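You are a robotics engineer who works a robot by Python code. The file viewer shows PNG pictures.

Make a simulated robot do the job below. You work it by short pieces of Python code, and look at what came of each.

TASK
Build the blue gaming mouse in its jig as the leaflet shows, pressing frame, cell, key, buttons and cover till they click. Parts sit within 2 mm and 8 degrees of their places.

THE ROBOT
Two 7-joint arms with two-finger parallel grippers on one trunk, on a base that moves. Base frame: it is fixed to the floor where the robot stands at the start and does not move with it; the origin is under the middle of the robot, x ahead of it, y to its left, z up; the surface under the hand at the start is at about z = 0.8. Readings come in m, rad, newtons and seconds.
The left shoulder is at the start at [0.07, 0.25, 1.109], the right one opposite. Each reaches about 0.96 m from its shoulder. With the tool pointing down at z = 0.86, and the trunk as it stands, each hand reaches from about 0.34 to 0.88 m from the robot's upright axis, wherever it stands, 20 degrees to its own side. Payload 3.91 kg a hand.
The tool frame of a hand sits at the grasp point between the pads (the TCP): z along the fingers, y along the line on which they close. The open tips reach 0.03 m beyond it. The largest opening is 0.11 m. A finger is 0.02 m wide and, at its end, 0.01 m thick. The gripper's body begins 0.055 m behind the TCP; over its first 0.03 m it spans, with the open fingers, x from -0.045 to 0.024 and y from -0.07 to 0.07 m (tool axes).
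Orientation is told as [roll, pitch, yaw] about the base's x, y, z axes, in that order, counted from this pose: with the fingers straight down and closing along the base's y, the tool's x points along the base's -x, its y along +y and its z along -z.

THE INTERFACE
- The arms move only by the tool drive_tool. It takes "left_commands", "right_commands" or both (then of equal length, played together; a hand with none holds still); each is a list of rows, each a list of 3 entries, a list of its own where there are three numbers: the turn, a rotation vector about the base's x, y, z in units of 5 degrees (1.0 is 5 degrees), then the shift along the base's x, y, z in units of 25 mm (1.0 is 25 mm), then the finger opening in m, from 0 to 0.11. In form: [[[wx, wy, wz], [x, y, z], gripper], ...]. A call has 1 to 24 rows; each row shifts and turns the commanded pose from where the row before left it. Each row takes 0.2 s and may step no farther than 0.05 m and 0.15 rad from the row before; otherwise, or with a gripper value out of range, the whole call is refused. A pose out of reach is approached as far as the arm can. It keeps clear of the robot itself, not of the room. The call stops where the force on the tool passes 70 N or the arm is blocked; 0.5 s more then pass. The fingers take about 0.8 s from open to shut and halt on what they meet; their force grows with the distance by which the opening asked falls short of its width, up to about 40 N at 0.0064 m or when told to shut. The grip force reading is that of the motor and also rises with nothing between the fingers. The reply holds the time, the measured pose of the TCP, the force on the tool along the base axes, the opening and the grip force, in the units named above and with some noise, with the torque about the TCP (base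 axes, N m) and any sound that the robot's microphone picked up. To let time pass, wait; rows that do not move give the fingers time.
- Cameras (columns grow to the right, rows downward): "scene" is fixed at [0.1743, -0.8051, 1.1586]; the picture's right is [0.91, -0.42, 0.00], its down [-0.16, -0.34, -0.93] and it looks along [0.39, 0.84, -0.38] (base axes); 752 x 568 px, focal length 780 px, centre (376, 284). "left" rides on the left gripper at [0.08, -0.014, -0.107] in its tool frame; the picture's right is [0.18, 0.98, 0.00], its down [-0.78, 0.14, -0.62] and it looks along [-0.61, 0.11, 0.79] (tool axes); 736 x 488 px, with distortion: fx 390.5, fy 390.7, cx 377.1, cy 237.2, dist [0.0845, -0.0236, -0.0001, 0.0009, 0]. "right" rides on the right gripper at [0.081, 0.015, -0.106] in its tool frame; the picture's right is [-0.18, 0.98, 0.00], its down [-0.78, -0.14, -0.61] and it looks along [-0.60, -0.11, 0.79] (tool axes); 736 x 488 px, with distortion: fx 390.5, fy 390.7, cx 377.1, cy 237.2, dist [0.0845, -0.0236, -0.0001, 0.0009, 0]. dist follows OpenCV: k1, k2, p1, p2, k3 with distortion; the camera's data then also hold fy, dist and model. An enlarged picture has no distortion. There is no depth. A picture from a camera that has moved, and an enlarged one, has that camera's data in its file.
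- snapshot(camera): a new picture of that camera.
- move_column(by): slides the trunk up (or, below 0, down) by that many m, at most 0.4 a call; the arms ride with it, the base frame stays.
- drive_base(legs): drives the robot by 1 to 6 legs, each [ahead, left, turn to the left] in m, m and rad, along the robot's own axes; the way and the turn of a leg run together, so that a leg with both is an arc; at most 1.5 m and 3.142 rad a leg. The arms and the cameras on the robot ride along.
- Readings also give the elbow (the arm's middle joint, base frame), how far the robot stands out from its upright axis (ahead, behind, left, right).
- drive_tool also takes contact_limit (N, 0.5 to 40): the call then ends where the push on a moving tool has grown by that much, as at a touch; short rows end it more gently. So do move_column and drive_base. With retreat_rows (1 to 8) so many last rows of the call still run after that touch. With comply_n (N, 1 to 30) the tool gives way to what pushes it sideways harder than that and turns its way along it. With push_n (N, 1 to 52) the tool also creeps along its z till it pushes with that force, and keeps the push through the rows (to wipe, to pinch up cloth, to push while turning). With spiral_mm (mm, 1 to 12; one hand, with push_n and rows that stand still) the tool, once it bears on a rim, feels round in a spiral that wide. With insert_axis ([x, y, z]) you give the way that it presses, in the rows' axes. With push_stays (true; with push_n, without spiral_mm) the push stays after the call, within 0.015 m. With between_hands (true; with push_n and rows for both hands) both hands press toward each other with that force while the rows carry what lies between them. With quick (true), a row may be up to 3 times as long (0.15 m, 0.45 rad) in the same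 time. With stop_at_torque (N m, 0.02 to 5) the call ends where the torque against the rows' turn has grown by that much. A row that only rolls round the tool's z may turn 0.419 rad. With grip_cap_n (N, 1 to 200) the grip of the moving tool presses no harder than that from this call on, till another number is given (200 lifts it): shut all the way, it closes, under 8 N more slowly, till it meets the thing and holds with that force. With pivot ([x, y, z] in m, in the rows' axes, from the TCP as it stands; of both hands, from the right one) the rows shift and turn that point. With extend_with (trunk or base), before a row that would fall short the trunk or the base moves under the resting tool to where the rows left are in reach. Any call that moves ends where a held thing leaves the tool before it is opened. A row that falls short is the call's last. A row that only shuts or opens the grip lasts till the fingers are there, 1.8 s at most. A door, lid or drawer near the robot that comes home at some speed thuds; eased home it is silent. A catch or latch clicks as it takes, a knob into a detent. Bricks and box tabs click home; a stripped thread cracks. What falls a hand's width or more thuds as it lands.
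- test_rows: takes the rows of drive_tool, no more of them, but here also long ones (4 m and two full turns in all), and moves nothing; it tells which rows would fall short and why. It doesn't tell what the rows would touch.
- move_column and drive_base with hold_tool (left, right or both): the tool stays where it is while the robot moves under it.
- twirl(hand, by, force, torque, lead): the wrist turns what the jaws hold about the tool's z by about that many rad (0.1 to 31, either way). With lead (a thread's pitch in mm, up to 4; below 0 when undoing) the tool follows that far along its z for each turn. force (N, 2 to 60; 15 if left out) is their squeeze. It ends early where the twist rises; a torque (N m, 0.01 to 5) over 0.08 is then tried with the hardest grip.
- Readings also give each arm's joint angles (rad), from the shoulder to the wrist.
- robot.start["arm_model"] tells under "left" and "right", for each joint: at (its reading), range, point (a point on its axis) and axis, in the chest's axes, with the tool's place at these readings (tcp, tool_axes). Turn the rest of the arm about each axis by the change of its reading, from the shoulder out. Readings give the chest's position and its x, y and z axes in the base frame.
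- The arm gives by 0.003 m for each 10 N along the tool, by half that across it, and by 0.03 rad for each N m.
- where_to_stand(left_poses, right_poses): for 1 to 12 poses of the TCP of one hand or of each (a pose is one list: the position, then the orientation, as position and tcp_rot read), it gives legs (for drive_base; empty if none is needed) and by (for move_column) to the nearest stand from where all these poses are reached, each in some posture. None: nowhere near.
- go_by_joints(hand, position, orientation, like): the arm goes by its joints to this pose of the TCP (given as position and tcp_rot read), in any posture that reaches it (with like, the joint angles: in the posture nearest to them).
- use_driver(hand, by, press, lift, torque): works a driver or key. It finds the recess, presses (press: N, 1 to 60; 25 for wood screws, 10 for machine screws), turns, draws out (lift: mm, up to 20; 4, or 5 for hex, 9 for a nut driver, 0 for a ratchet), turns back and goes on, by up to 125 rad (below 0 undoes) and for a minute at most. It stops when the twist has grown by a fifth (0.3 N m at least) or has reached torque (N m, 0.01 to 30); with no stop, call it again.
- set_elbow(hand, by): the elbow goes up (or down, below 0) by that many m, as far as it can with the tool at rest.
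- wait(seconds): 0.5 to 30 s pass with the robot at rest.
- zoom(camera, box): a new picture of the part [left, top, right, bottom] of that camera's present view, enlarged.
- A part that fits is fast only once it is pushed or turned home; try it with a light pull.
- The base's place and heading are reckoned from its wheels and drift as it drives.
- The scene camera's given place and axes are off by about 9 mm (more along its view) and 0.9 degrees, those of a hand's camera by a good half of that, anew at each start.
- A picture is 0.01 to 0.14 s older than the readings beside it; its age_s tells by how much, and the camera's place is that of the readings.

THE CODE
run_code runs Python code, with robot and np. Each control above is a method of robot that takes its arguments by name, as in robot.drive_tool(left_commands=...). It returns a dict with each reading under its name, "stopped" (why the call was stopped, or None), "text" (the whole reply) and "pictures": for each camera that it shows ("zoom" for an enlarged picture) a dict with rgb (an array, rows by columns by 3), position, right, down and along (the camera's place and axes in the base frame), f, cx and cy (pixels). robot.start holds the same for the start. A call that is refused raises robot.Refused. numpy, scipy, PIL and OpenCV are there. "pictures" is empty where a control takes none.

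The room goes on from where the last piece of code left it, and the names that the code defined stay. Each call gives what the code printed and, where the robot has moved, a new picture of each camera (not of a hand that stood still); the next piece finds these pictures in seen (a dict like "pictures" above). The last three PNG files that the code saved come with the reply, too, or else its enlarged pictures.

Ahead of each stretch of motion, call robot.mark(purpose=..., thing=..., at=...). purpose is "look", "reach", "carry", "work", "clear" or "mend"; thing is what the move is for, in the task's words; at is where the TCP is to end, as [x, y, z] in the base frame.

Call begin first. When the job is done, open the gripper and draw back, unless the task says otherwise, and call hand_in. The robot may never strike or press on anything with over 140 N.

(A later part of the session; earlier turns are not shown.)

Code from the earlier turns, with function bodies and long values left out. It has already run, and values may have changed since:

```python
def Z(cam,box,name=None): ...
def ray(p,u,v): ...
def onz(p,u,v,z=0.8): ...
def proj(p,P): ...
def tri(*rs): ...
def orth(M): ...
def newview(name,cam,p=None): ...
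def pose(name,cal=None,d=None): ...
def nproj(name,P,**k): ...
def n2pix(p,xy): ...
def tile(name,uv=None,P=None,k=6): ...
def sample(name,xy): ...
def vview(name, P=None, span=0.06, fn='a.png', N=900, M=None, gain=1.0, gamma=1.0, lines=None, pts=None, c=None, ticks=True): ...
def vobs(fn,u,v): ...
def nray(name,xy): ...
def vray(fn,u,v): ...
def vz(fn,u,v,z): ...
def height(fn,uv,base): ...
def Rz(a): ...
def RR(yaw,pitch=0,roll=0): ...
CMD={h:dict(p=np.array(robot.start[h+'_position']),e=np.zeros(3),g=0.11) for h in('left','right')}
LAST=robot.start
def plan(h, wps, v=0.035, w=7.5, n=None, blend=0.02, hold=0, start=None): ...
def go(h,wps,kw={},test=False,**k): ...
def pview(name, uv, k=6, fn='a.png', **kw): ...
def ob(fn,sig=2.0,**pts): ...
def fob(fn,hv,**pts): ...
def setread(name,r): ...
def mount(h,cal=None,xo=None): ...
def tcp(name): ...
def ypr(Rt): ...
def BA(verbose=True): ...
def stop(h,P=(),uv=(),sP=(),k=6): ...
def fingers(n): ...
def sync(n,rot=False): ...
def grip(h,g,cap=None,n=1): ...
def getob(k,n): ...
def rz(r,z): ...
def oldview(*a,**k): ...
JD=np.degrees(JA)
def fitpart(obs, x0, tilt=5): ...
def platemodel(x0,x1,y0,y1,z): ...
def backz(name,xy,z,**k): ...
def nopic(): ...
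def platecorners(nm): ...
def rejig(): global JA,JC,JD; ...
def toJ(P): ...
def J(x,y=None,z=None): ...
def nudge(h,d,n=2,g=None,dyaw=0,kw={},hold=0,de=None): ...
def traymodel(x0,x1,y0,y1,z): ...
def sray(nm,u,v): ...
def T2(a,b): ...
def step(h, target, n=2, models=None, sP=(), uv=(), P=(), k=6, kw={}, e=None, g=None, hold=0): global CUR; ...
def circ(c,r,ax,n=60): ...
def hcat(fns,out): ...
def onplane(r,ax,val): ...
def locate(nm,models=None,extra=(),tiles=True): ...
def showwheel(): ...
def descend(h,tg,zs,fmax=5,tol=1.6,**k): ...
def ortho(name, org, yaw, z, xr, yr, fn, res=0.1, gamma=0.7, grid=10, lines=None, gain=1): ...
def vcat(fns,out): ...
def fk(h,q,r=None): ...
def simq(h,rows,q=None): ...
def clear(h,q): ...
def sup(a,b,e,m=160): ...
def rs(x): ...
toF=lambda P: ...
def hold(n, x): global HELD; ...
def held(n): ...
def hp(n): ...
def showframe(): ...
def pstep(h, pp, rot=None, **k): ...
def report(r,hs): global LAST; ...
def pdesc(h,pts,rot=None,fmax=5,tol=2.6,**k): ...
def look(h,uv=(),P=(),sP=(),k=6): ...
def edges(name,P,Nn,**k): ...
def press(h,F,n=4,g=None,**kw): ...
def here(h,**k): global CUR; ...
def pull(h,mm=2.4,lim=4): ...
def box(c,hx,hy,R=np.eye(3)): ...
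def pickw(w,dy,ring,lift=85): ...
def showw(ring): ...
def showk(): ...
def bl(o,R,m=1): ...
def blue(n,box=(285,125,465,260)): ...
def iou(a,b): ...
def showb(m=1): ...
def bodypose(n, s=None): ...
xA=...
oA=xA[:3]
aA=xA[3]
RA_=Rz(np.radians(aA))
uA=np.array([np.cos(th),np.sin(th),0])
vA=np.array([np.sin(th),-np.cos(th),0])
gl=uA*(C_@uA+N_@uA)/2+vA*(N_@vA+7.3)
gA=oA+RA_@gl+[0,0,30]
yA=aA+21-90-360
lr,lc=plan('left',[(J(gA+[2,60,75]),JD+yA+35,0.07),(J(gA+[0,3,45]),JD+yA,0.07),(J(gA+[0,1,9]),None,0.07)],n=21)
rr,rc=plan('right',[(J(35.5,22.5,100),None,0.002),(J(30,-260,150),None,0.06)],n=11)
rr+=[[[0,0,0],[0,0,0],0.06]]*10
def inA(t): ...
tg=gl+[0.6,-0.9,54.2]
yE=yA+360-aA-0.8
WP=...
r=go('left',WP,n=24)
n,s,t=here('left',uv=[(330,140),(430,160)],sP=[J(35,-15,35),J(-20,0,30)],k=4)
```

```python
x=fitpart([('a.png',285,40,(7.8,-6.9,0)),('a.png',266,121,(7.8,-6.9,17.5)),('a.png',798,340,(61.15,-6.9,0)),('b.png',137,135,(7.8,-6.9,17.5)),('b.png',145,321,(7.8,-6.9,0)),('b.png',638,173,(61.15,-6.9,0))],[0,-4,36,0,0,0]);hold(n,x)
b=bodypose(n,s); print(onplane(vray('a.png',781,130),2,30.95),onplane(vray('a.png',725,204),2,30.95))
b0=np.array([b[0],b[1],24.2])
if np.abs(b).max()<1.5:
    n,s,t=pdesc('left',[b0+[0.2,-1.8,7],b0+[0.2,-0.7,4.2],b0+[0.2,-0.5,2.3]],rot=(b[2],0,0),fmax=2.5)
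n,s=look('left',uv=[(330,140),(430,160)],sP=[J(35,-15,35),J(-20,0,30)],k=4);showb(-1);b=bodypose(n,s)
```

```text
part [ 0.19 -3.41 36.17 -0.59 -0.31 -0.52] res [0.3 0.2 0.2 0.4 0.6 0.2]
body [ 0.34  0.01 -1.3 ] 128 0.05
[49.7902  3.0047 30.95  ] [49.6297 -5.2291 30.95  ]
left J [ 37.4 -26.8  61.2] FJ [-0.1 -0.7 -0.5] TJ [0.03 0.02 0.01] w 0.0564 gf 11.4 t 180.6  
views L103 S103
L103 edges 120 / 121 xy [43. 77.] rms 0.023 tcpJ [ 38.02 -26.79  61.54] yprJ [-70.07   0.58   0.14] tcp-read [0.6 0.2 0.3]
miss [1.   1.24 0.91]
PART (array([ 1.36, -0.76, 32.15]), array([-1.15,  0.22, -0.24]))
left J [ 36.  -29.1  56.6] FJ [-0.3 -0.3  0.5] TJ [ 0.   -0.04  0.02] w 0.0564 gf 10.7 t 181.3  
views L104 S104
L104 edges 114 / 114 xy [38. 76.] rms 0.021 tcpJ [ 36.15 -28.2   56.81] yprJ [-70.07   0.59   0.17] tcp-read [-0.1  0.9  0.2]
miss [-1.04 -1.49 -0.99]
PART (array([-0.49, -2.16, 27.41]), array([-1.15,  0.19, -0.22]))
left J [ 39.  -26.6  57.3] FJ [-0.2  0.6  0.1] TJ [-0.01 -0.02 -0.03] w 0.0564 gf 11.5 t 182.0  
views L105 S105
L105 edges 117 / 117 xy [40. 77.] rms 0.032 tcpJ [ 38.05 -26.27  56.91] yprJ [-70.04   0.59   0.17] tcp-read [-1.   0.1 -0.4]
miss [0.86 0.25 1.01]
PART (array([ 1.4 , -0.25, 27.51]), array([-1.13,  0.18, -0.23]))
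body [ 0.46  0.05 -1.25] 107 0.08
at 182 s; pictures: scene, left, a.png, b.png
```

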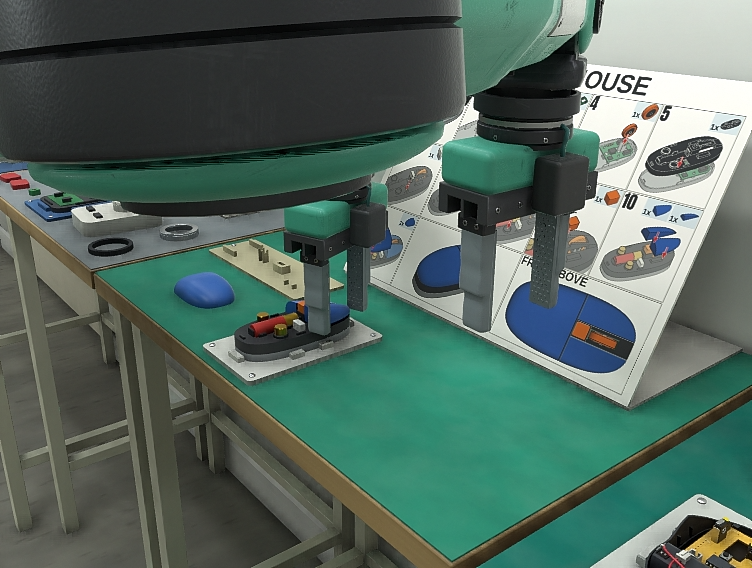

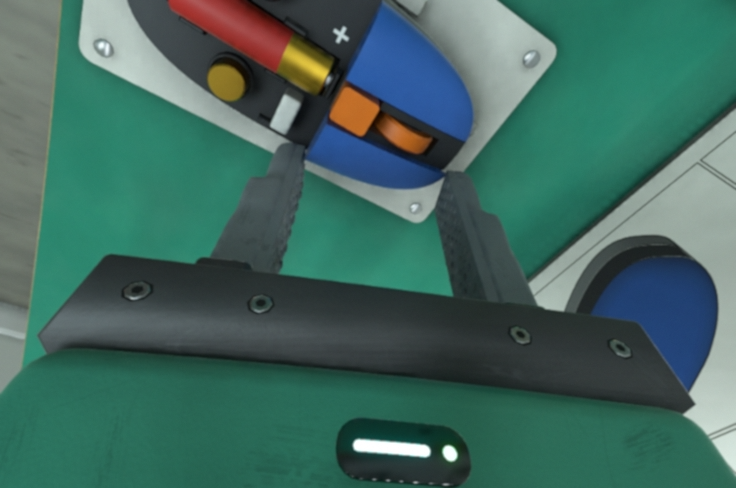

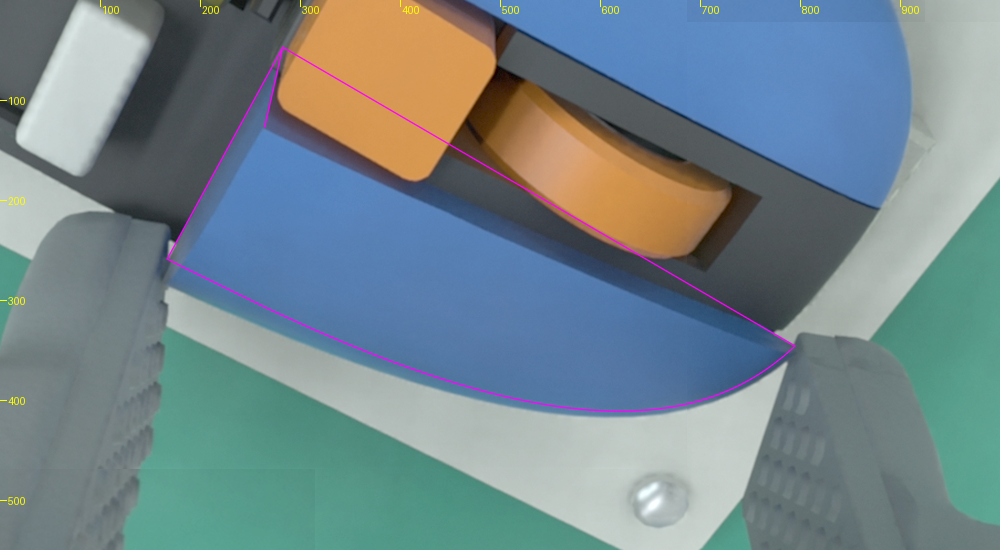

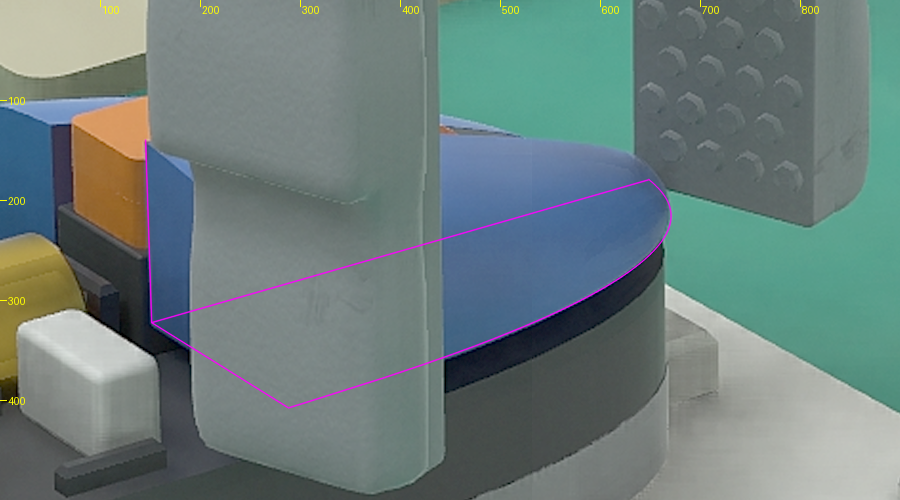

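```python
b0=np.array([0.4,0.03,24.2])
n,s,t=pdesc('left',[b0+[0.35,-0.35,1.5]],fmax=2.5)
n,s=look('left',uv=[(330,140),(430,160)],sP=[J(35,-15,35),J(-20,0,30)],k=4);b=bodypose(n,s)
p,R=held(n);vview(s,J(p+R@[34,-15,3]),0.08,'b.png',N=800,M=450,gamma=0.6,lines=bl(p,R,-1));
```

```text
left J [ 36.4 -26.4  56.3] FJ [1.2 0.  1.8] TJ [ 0.02 -0.1  -0.03] w 0.0564 gf 11.2 t 182.6  
views L106 S106
L106 edges 117 / 117 xy [40. 77.] rms 0.028 tcpJ [ 37.03 -26.08  56.31] yprJ [-70.06   0.51   0.18] tcp-read [ 0.5  0.4 -0. ]
miss [-0.37  0.25  1.2 ]
PART (array([ 0.4 , -0.09, 26.85]), array([-1.14,  0.15, -0.29]))
body [ 0.47  0.08 -1.25] 107 0.09
at 183 s; pictures: scene, b.png
```

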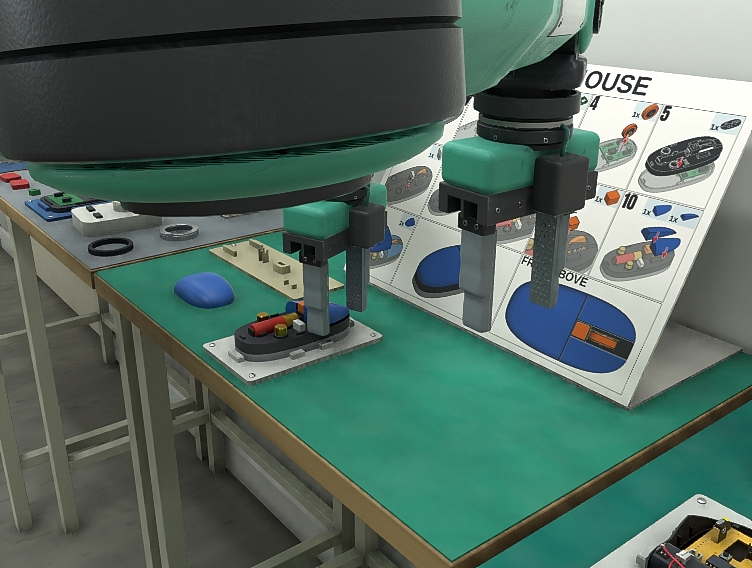

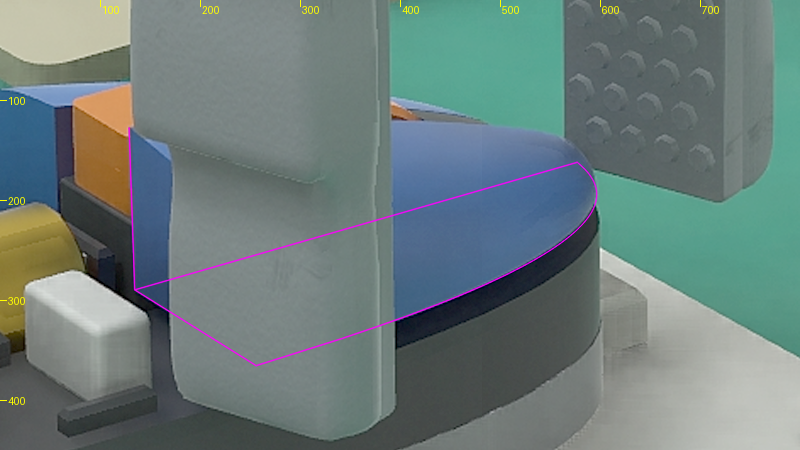

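```python
r=grip('left',0.063); sync(n)
robot.mark(purpose='work',thing='right button',at=J(35,-23.5,66).tolist())
r=go('left',[(J(37,-27,68),None,0.064),(J(35,-23.5,75),JD-88,0.06)],n=4)
n,s,t=here('left',uv=[(375,110)],sP=[J(35,-15,35),J(-20,0,30)],k=3.5); b=bodypose(n,s)
hold(n,np.r_[b[0],b[1],24.2,b[2],0,0]);showb(-1)
```

```text
left J [ 36.  -25.   54.5] FJ [ 0.7 -0.4  0.2] TJ [-0.03  0.03  0.  ] w 0.0634 gf 0.2 t 183.2  {'left_mean force': [0.73, 0.23, 1.13]}
left J [ 34.7 -23.4  73.4] FJ [-0.8 -0.  -0.8] TJ [-0.   -0.02 -0.02] w 0.0604 gf 0.1 t 184.4  
views L107 S107
L107 edges 128 / 128 xy [63. 65.] rms 0.026 tcpJ [ 34.19 -23.64  73.88] yprJ [-87.95  -0.15  -0.22] tcp-read [-0.5 -0.4  0.4]
body [ 0.09  0.07 -1.26] 98 0.05
at 184 s; pictures: scene, left, a.png, b.png
```

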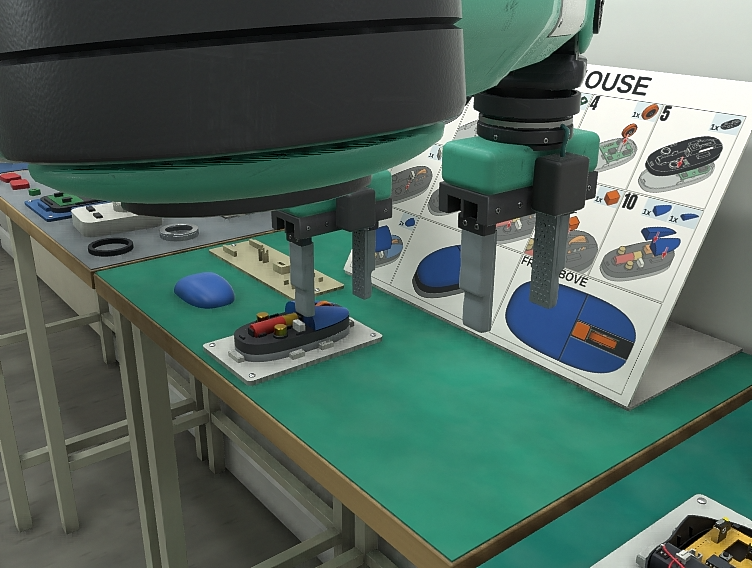

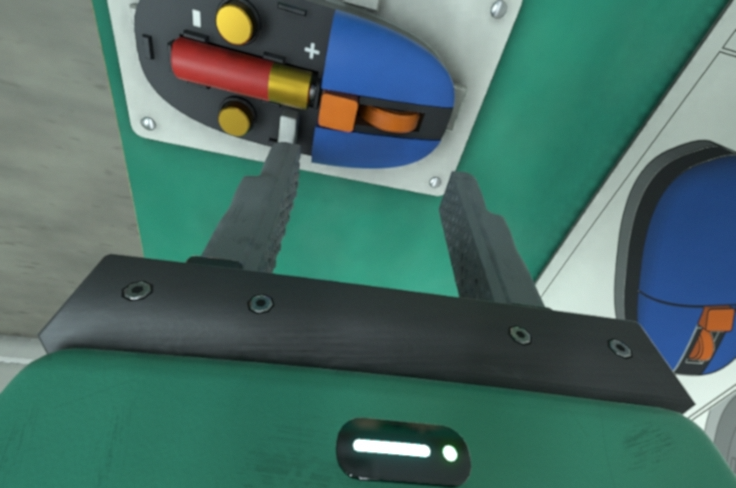

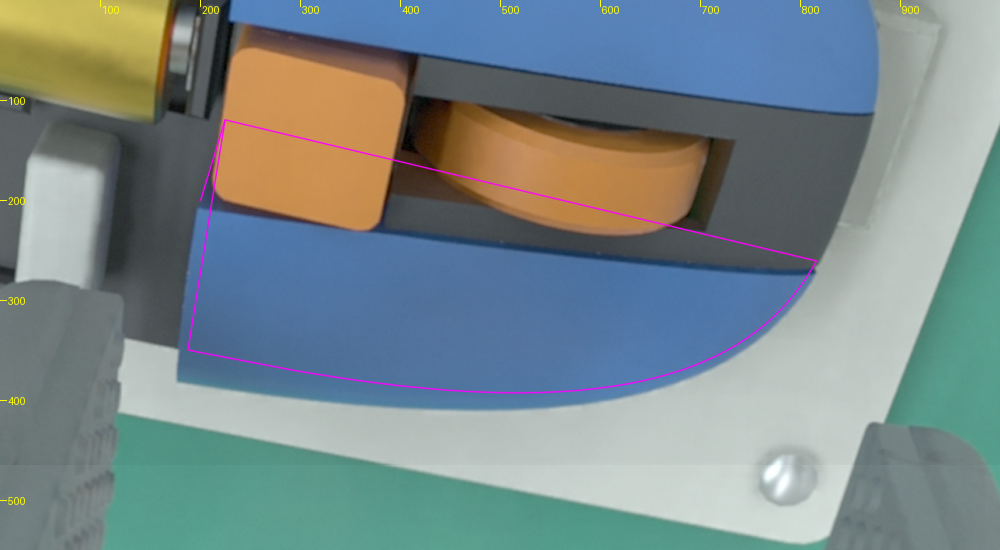

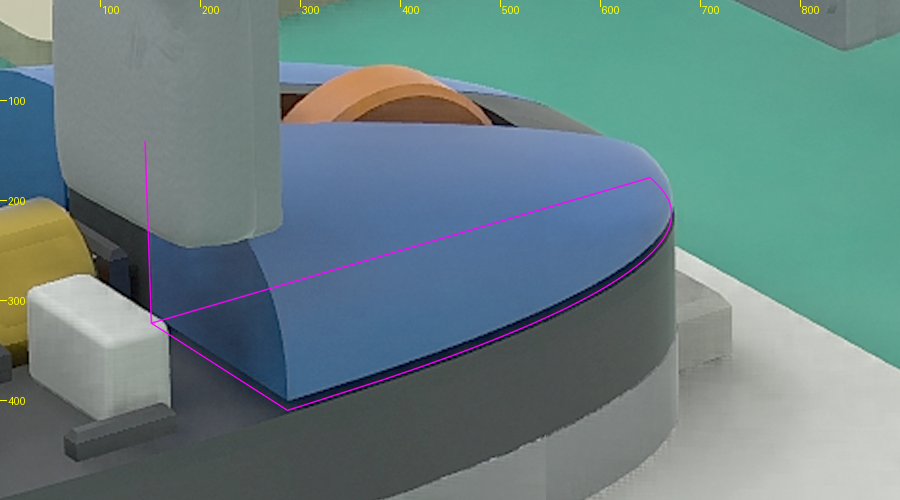

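```python
r=grip('left',0.003,cap=20)
if r['left_gripper_width']<0.006 and np.abs(toJ(r['left_position'])[:2]-[35,-23.5]).max()<2.8:
    r=press('left',14,n=6)
n,s,t=here('left',sP=[J(35,-15,35),J(-20,0,30)]); b=bodypose(n,s)
hold(n,np.r_[b[0],b[1],24.2,b[2],0,0]);p,R=held(n);vview(s,J(p+R@[34,-15,3]),0.08,'b.png',N=800,M=450,gamma=0.6,lines=bl(p,R,-1))
cv=np.array([-10,178,0.])
vview('L40',J(cv+[0,5,10]),0.115,'/tmp/0.jpg',N=700,M=700,gamma=0.7);vview('L2',J(cv+[0,0,10]),0.11,'/tmp/1.jpg',N=700,M=700,gamma=0.7);hcat(['/tmp/0.jpg','/tmp/1.jpg'],'a.png')
```

```text
left J [ 34.5 -24.4  73.3] FJ [0.2 0.5 0.1] TJ [-0.   -0.01  0.01] w 0.0043 gf 0.0 t 186.9  {'left_mean force': [-0.19, -0.01, 0.06]}
left J [ 35.7 -24.1  65.4] FJ [ 0.5  3.  13.3] TJ [ 0.18  0.18 -0.04] w 0.0043 gf 0.1 t 188.3  {'left_mean force': [-0.07, 0.71, 9.35], 'heard': 'snap'}
views L108 S108
L108 edges 126 / 126 xy [70. 56.] rms 0.028 tcpJ [ 34.57 -24.58  65.77] yprJ [-88.15   0.32  -0.49] tcp-read [-1.  -0.7  0.3]
body [ 0.06  0.16 -1.15] 140 0.03
at 188 s; pictures: scene, left, b.png, a.png
```

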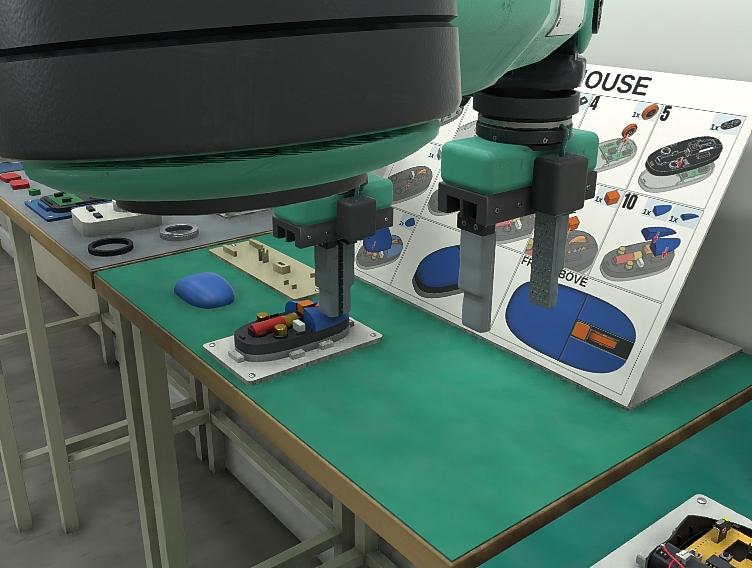

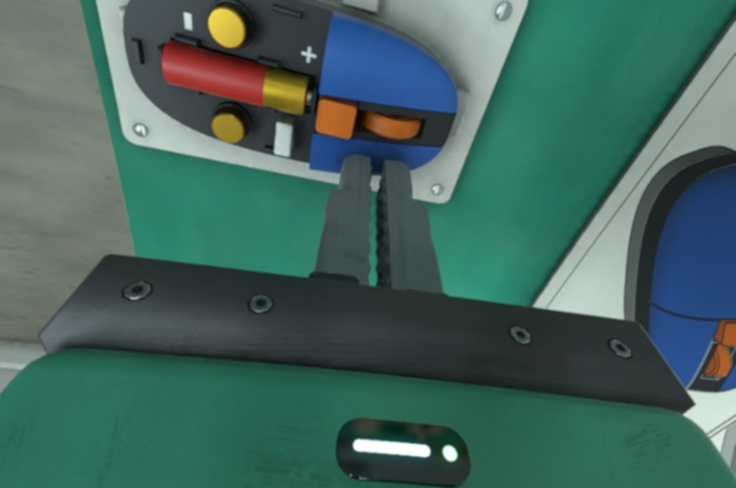

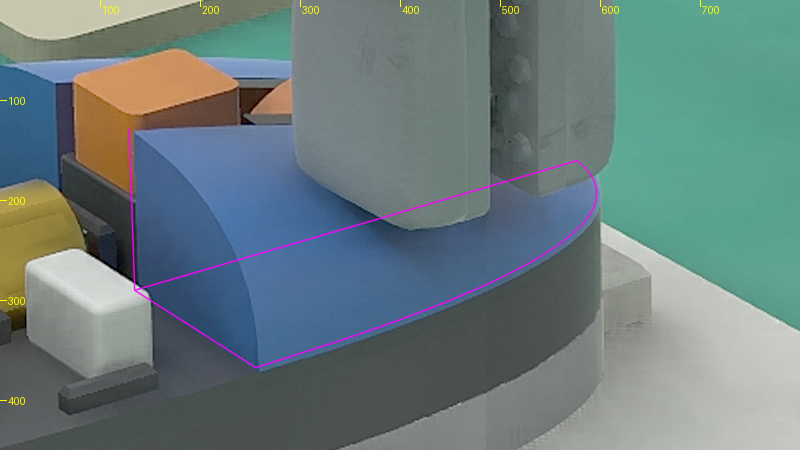

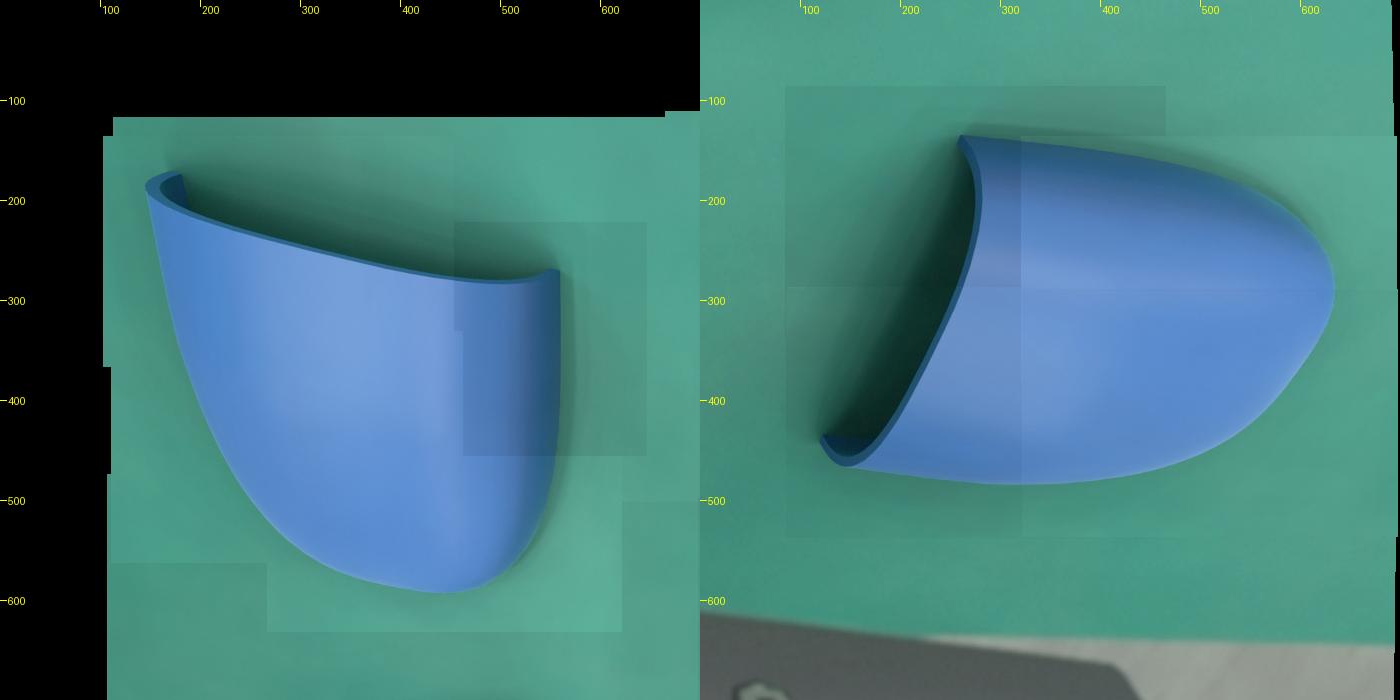

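```python
cR=[onplane(vray('/tmp/0.jpg',559,270),2,0.2),onplane(vray('/tmp/1.jpg',262,135),2,0.2)];cL=[onplane(vray('/tmp/0.jpg',172,171),2,0.2),onplane(vray('/tmp/1.jpg',119,441),2,0.2)];print(cR,cL)
cR=np.mean(cR,0);cL=np.mean(cL,0);aC=np.degrees(np.arctan2(*(cL-cR)[1::-1]))%360-90;RC=Rz(np.radians(aC));oC=(cR+cL)/2-RC@[6.6,0,0];print(aC,oC,np.linalg.norm(cL-cR))
gC=oC+RC@[-21,0,31.0]
xx=-61.6*np.sin(np.linspace(-0.107,np.pi/2,60)); yy=29.1*np.clip(1-abs(xx/61.6)**2.8,0,1)**(1/2.8); CO=np.r_[np.c_[xx,yy,0*xx],np.c_[xx,-yy,0*xx][::-1]]; CO=np.r_[CO,CO[:1]]
for uv in[(230,30),(230,120),(290,130)]: tile(n,uv)
INS=n
sync(n); CMD['left']['p'][2]-=0.004
robot.mark(purpose='reach',thing='cover',at=J(gC).tolist())
WP=[(J(35,-24,92),None,0.02),(J(gC+[3,-14,55]),JD+aC-180,0.076),(J(gC+[0,0,6]),None,0.076)]
go('left',WP+[(J(gC),None,None)],test=True); r=go('left',WP)
n,s,t=here('left',uv=[(375,120),(375,200)],sP=[J(gC-[0,0,25])],k=3.5)
def showc():
    p,R=held(n); c=p+R@[-27,0,0]; ln=[J(CO@R.T+p)]
    vview(n,J(c),0.1,'/tmp/0.jpg',N=700,M=700,gamma=0.7,lines=ln); vview(s,J(c+[0,0,3]),0.1,'/tmp/1.jpg',N=800,M=700,gamma=0.6,lines=ln);hcat(['/tmp/0.jpg','/tmp/1.jpg'],'a.png')
hold(n,np.r_[oC,aC,0,0]);showc()
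```

```text
[array([ 21.193 , 198.9422,   0.2   ]), array([ 21.1225, 199.2313,   0.2   ])] [array([-37.1107, 203.0226,   0.2   ]), array([-37.4902, 203.5777,   0.2   ])]
85.87747505677919 [ -8.5458 194.6105   0.2   ] 58.60984161821327
10 every row is in reach
left J [ -9.6 174.7  37. ] FJ [ 0.2 -0.4 -0.6] TJ [-0.01  0.01  0.02] w 0.0745 gf 0.0 t 190.6  
views L109 S109
L109 edges 87 / 87 xy [87.  0.] rms 0.014 tcpJ [-10.39 174.54  36.96] yprJ [-94.18   0.11  -0.53] tcp-read [-0.8 -0.3 -0.1]
at 191 s; pictures: scene, left, a.png
```

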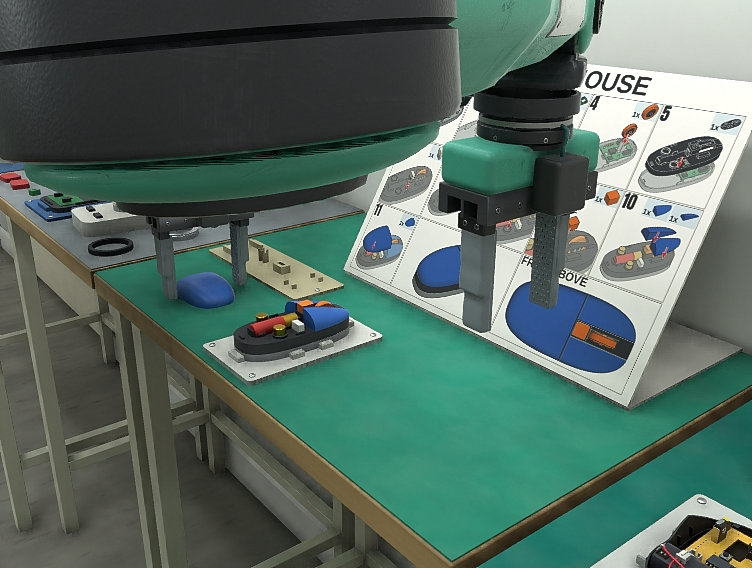

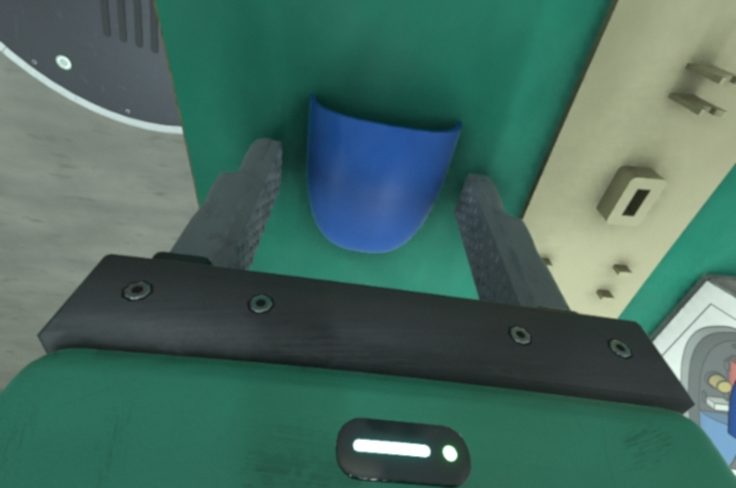

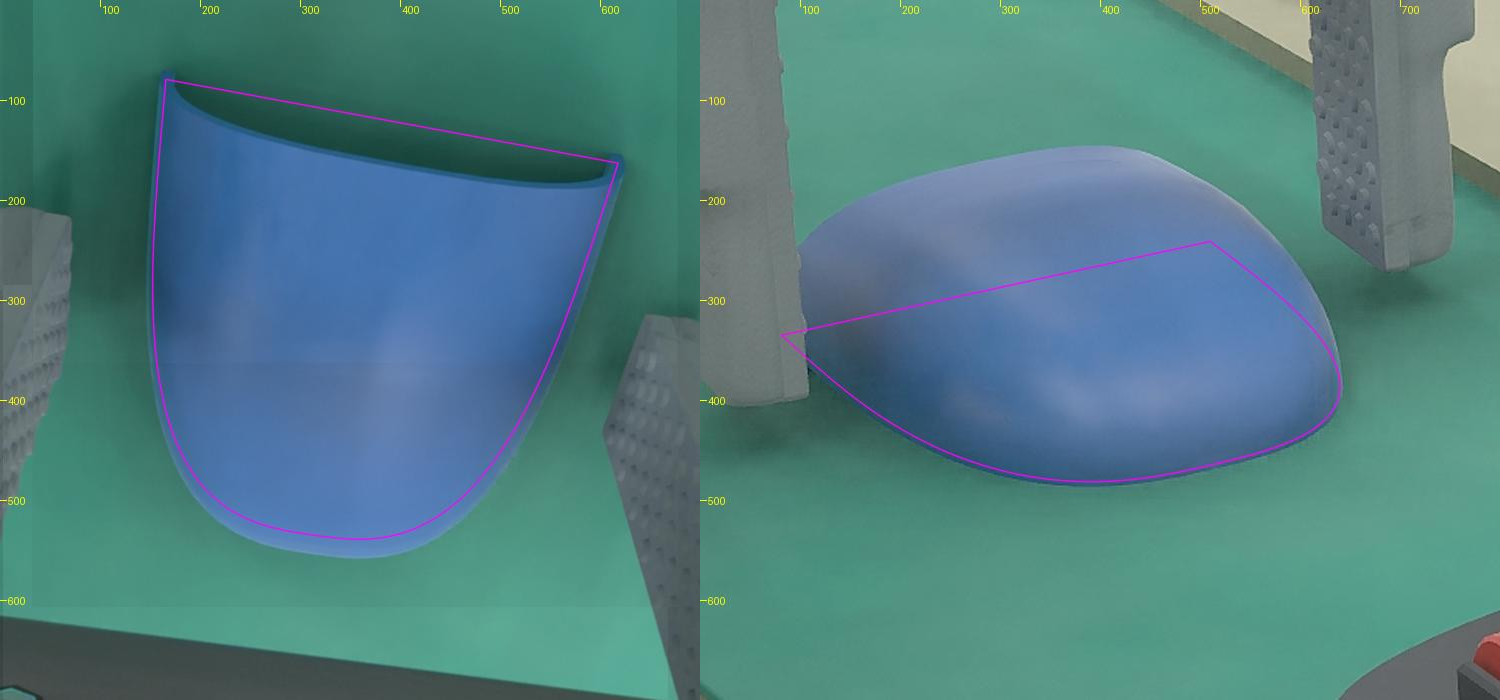

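```python
xx=-61.9*np.sin(np.linspace(-0.113,np.pi/2,60)); yy=29.4*np.clip(1-abs(xx/61.9)**2.8,0,1)**(1/2.8); CO=np.r_[np.c_[xx,yy,0*xx],np.c_[xx,-yy,0*xx][::-1]]; CO=np.r_[CO,CO[:1]]
n,s,t=step('left',gC+[0,-0.5,0],n=3,e=CMD['left']['e']+[0,0,0.4])
if t[2]>32.2: n,s,t=step('left',gC+[0,-0.5,0])
r=grip('left',0.0,cap=20)
n,s,t=here('left'); m0=blue(n,(285,95,480,270)); hold(n,np.r_[oC,aC,0,0])
if 0.0565<r['left_gripper_width']<0.06:
    tg=np.array([-21,0.5,24+t[2]]); robot.mark(purpose='carry',thing='cover',at=J(tg).tolist())
    WP=[(J(t+[0,-3,48]),JD+aC-186,None),(J(tg+[-5,12,28]),JD-178,None),(J(tg+[-4,0,18]),JD-181.15,None)]
    sync(n); go('left',WP,test=True); r=go('left',WP)
n,s,t=here('left',uv=[(375,120),(375,200)],sP=[J(-28,0,38),J(30,0,30)],k=3.5); print(iou(m0,blue(n,(285,95,480,270))),hp(n));showc()
```

```text
left J [-11.7 173.   30.6] FJ [ 0.4 -0.1 -1.2] TJ [ 0.02 -0.01  0.  ] w 0.0745 gf 0.1 t 191.5  
views L110 S110
L110 edges 82 / 82 xy [82.  0.] rms 0.025 tcpJ [-10.03 172.24  31.02] yprJ [-94.23  -0.16  -0.06] tcp-read [ 1.8 -0.4  0.4]
miss [ 0.03 -0.93 -0.18]
left J [-11.6 173.3  30.7] FJ [ 0.1 -0.9  0.5] TJ [-0.03 -0.01  0.01] w 0.0573 gf 19.2 t 193.0  {'left_mean force': [-0.01, -0.09, -0.09]}
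views L111 S111
L111 edges 89 / 90 xy [89.  0.] rms 0.02 tcpJ [-10.03 172.53  31.07] yprJ [-94.23  -0.05  -0.05] tcp-read [ 1.7 -0.4  0.3]
14 every row is in reach
left J [-24.4   3.   70.1] FJ [-0.  -0.1 -0.3] TJ [0.01 0.01 0.01] w 0.0573 gf 19.0 t 196.4  
views L112 S112
L112 edges 78 / 78 xy [10. 68.] rms 0.014 tcpJ [-25.23   1.98  70.53] yprJ [179.09  -0.11  -0.36] tcp-read [-0.6 -1.1  0.4]
0.9378003645804562 (array([-3.13,  1.95, 39.64]), array([-0.8 ,  0.06,  0.31]))
at 196 s; pictures: scene, left, a.png
```

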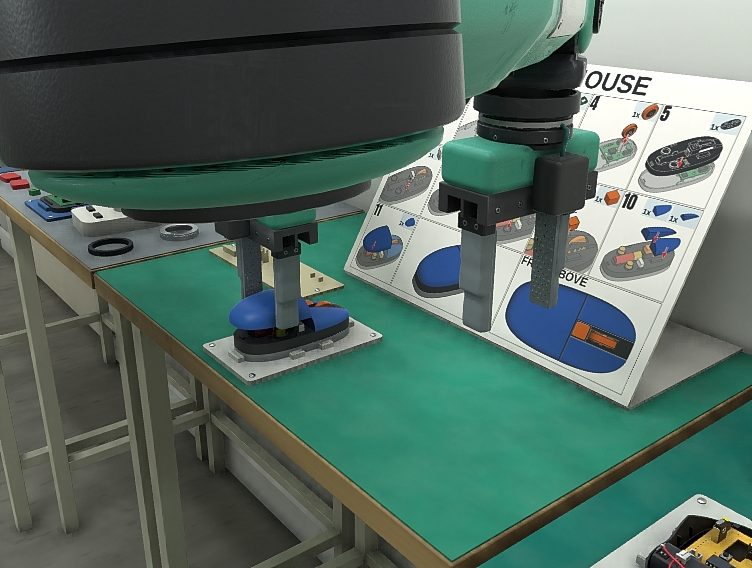

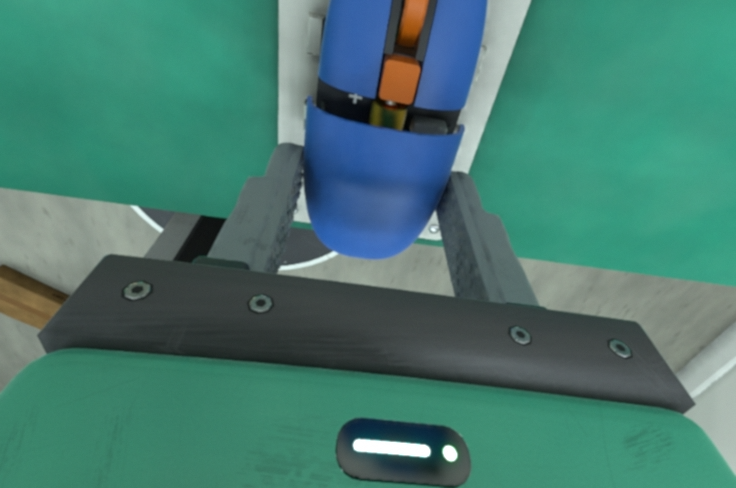

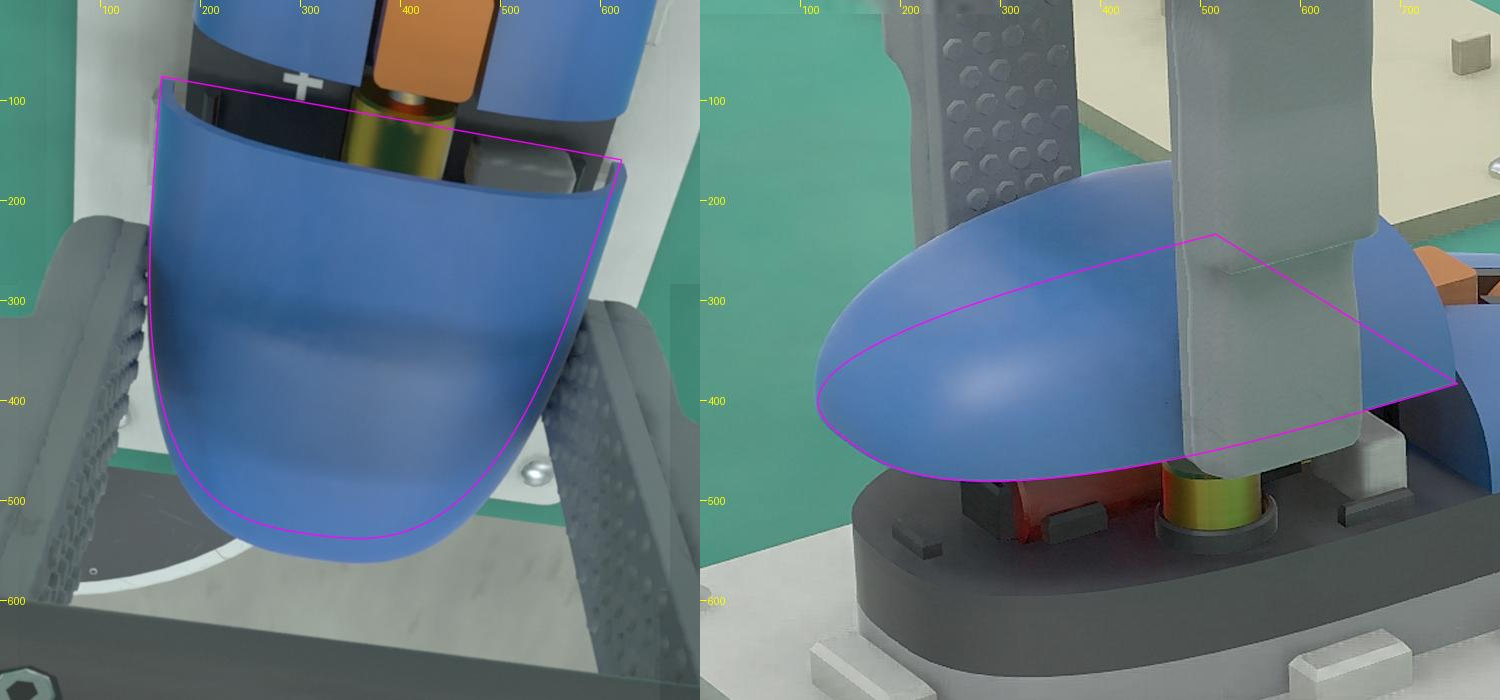

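```python
p,R=held(n); e0=hp(n)[1]
fl=onplane(vray('/tmp/0.jpg',161,77),2,(p+R@[7,29.4,0])[2]); fr=T2(('/tmp/0.jpg',622,163),('/tmp/1.jpg',755,384)); print(fl,p+R@[7,29.4,0],fr,p+R@[7,-29.4,0])
hold(n,np.r_[p+[-0.25,0,0],e0[0]-0.15,e0[1],e0[2]])
b=bodypose(INS,'S'+INS[1:]); Rb=Rz(np.radians(b[2])); B=lambda q:Rb@np.array(q,float)+[b[0],b[1],0]
ln=[circ(B([-25.1,17.33,34.1]),5.5,2),circ(B([-25.1,-17.33,34.1]),5.5,2),box(B([-4.15,-17.45,32.2]),3.25,7,Rb),box(B([-4.15,-17.45,24.1]),3.25,7,Rb),circ(B([-45.9,0,27.4]),7,0)]
vview(INS,J(-22,0,30),0.065,'/tmp/2.jpg',N=650,M=650,gamma=0.7,lines=ln);vview('S'+INS[1:],J(-22,0,30),0.065,'/tmp/3.jpg',N=750,M=650,gamma=0.7,lines=ln);hcat(['/tmp/2.jpg','/tmp/3.jpg'],'a.png')
```

```text
[ 4.201  31.2836 39.7961] [ 4.2838 31.247  39.7961] (array([  3.06, -27.62,  39.59]), 0.0001) [  3.4582 -27.5463  39.4755]
body [ 0.05  0.1  -1.21] 140 0.03
at 196 s; pictures: a.png
```

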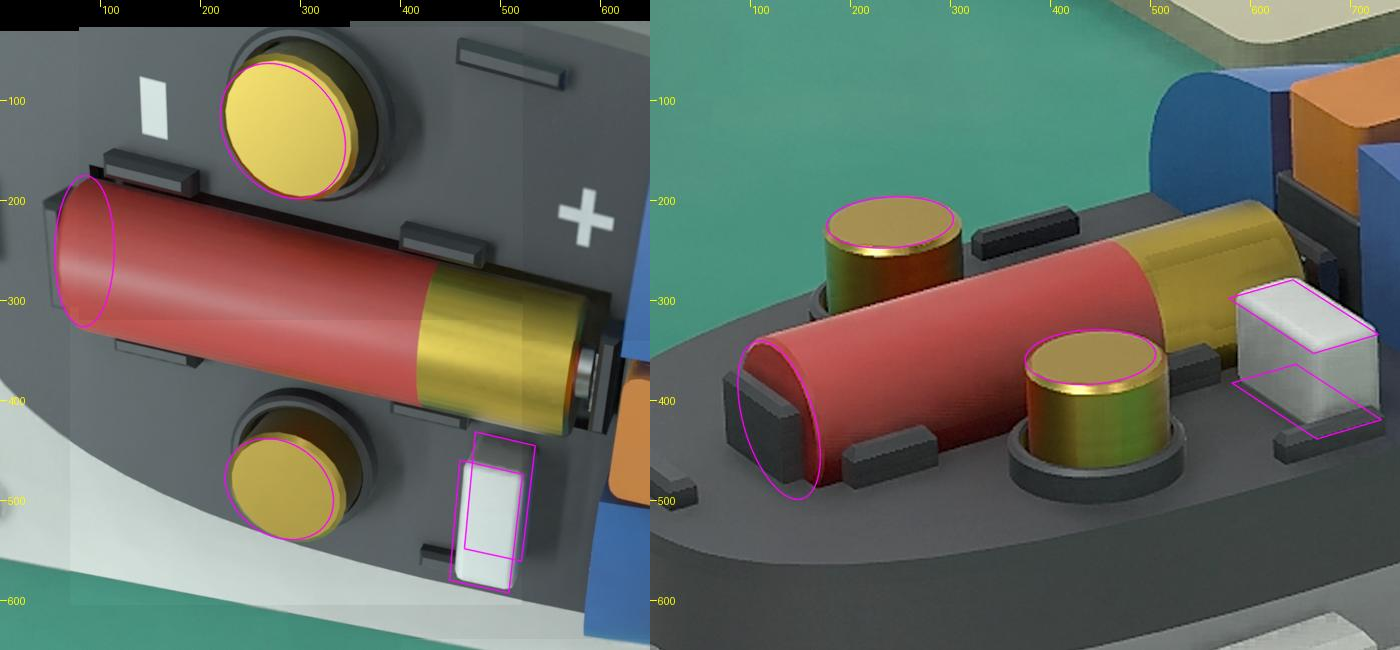

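```python
b0=np.array([0.05,0.1,24.1])
n,s,t=pdesc('left',[b0+[-2.4,0,7.5],b0+[-0.9,0,3.8],b0+[-0.3,0,1.2]],rot=(-1.2,0,0),fmax=3.5)
n,s=look('left',uv=[(375,120),(375,200)],sP=[J(-28,0,30),J(30,0,30)],k=3.5);showc()
```

```text
left J [-24.7  -0.   62. ] FJ [-0.4 -0.3  0.3] TJ [-0.02 -0.04  0.  ] w 0.0573 gf 18.8 t 197.2  
views L113 S113
L113 edges 82 / 83 xy [13. 69.] rms 0.019 tcpJ [-24.29  -0.67  62.73] yprJ [178.6   -0.17   0.11] tcp-read [ 0.6 -0.5  0.7]
miss [-0.06 -1.07  0.27]
PART (array([-2.48, -1.14, 31.82]), array([-1.43,  0.12, -0.16]))
left J [-21.8   1.7  59.1] FJ [ 0.2 -0.8 -0.9] TJ [ 0.03 -0.02 -0.01] w 0.0573 gf 19.0 t 198.1  
views L114 S114
L114 edges 86 / 86 xy [18. 68.] rms 0.022 tcpJ [-22.43   0.93  59.55] yprJ [178.6   -0.07   0.12] tcp-read [-0.5 -0.9  0.4]
miss [0.23 0.35 0.73]
PART (array([-0.56,  0.45, 28.67]), array([-1.43,  0.02, -0.17]))
left J [-22.2  -0.7  54.3] FJ [-0.1  1.3 -0.2] TJ [-0.01 -0.03  0.03] w 0.0573 gf 19.3 t 198.9  
views L115 S115
L115 edges 90 / 91 xy [21. 69.] rms 0.028 tcpJ [-21.98   0.39  55.93] yprJ [178.6   -0.05   0.13] tcp-read [-0.   1.1  1.6]
miss [ 0.13 -0.19 -0.25]
PART (array([-0.11, -0.09, 25.06]), array([-1.43,  0.  , -0.18]))
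at 199 s; pictures: scene, left, a.png
```

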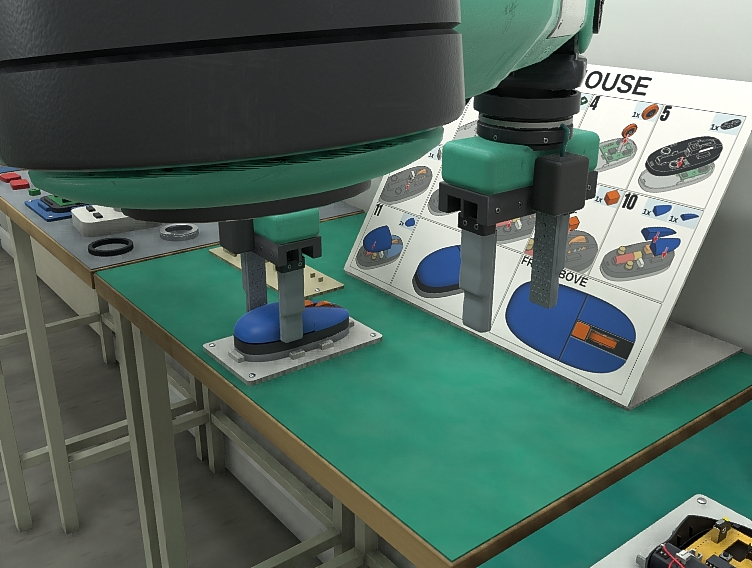

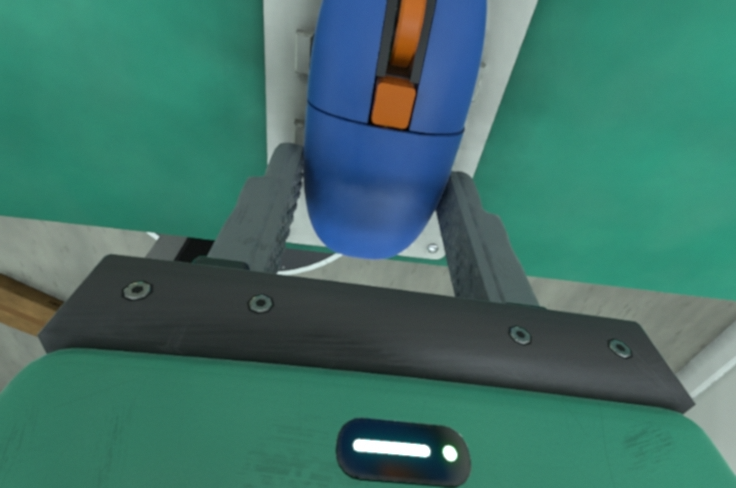

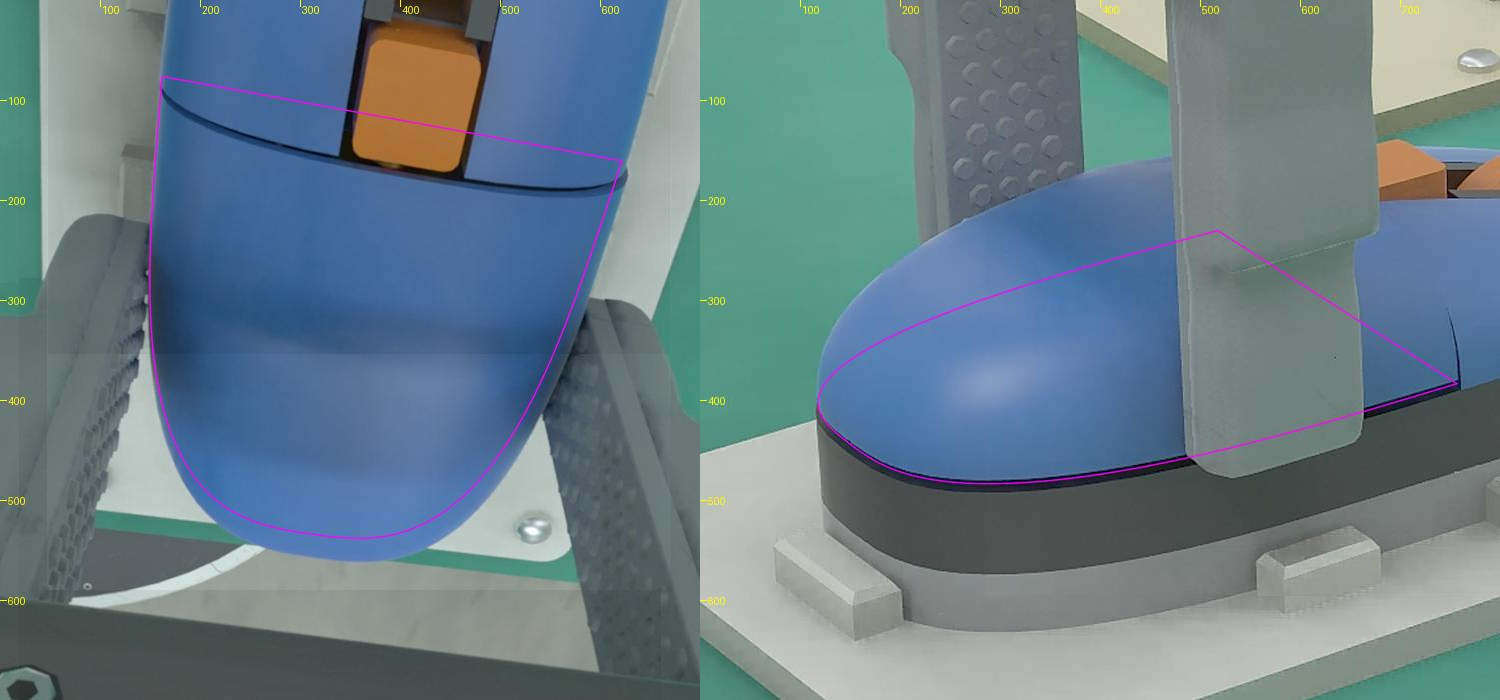

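```python
robot.mark(purpose='work',thing='cover',at=J(-22,0.4,54.5).tolist())
r=press('left',18,n=5)
n,s,t=here('left',uv=[(375,120),(375,200)],sP=[J(-28,0,30),J(30,0,30)],k=3.5);print(hp(n))
vview(s,J(0,0,24),0.135,'b.png',N=1200,M=650,gamma=0.6);
```

```text
left J [-22.    1.   54.6] FJ [-1.3  1.3 17.6] TJ [ 0.1  -0.16  0.05] w 0.0572 gf 18.3 t 200.0  {'left_mean force': [-1.0, 1.25, 14.71], 'heard': 'snap'}
views L116 S116
L116 edges 92 / 93 xy [23. 69.] rms 0.019 tcpJ [-22.45   0.41  54.26] yprJ [178.62   0.34   0.01] tcp-read [-0.3 -0.7 -0.4]
(array([-0.36, -0.01, 23.55]), array([-1.42, -0.39, -0.06]))
at 200 s; pictures: scene, b.png
```

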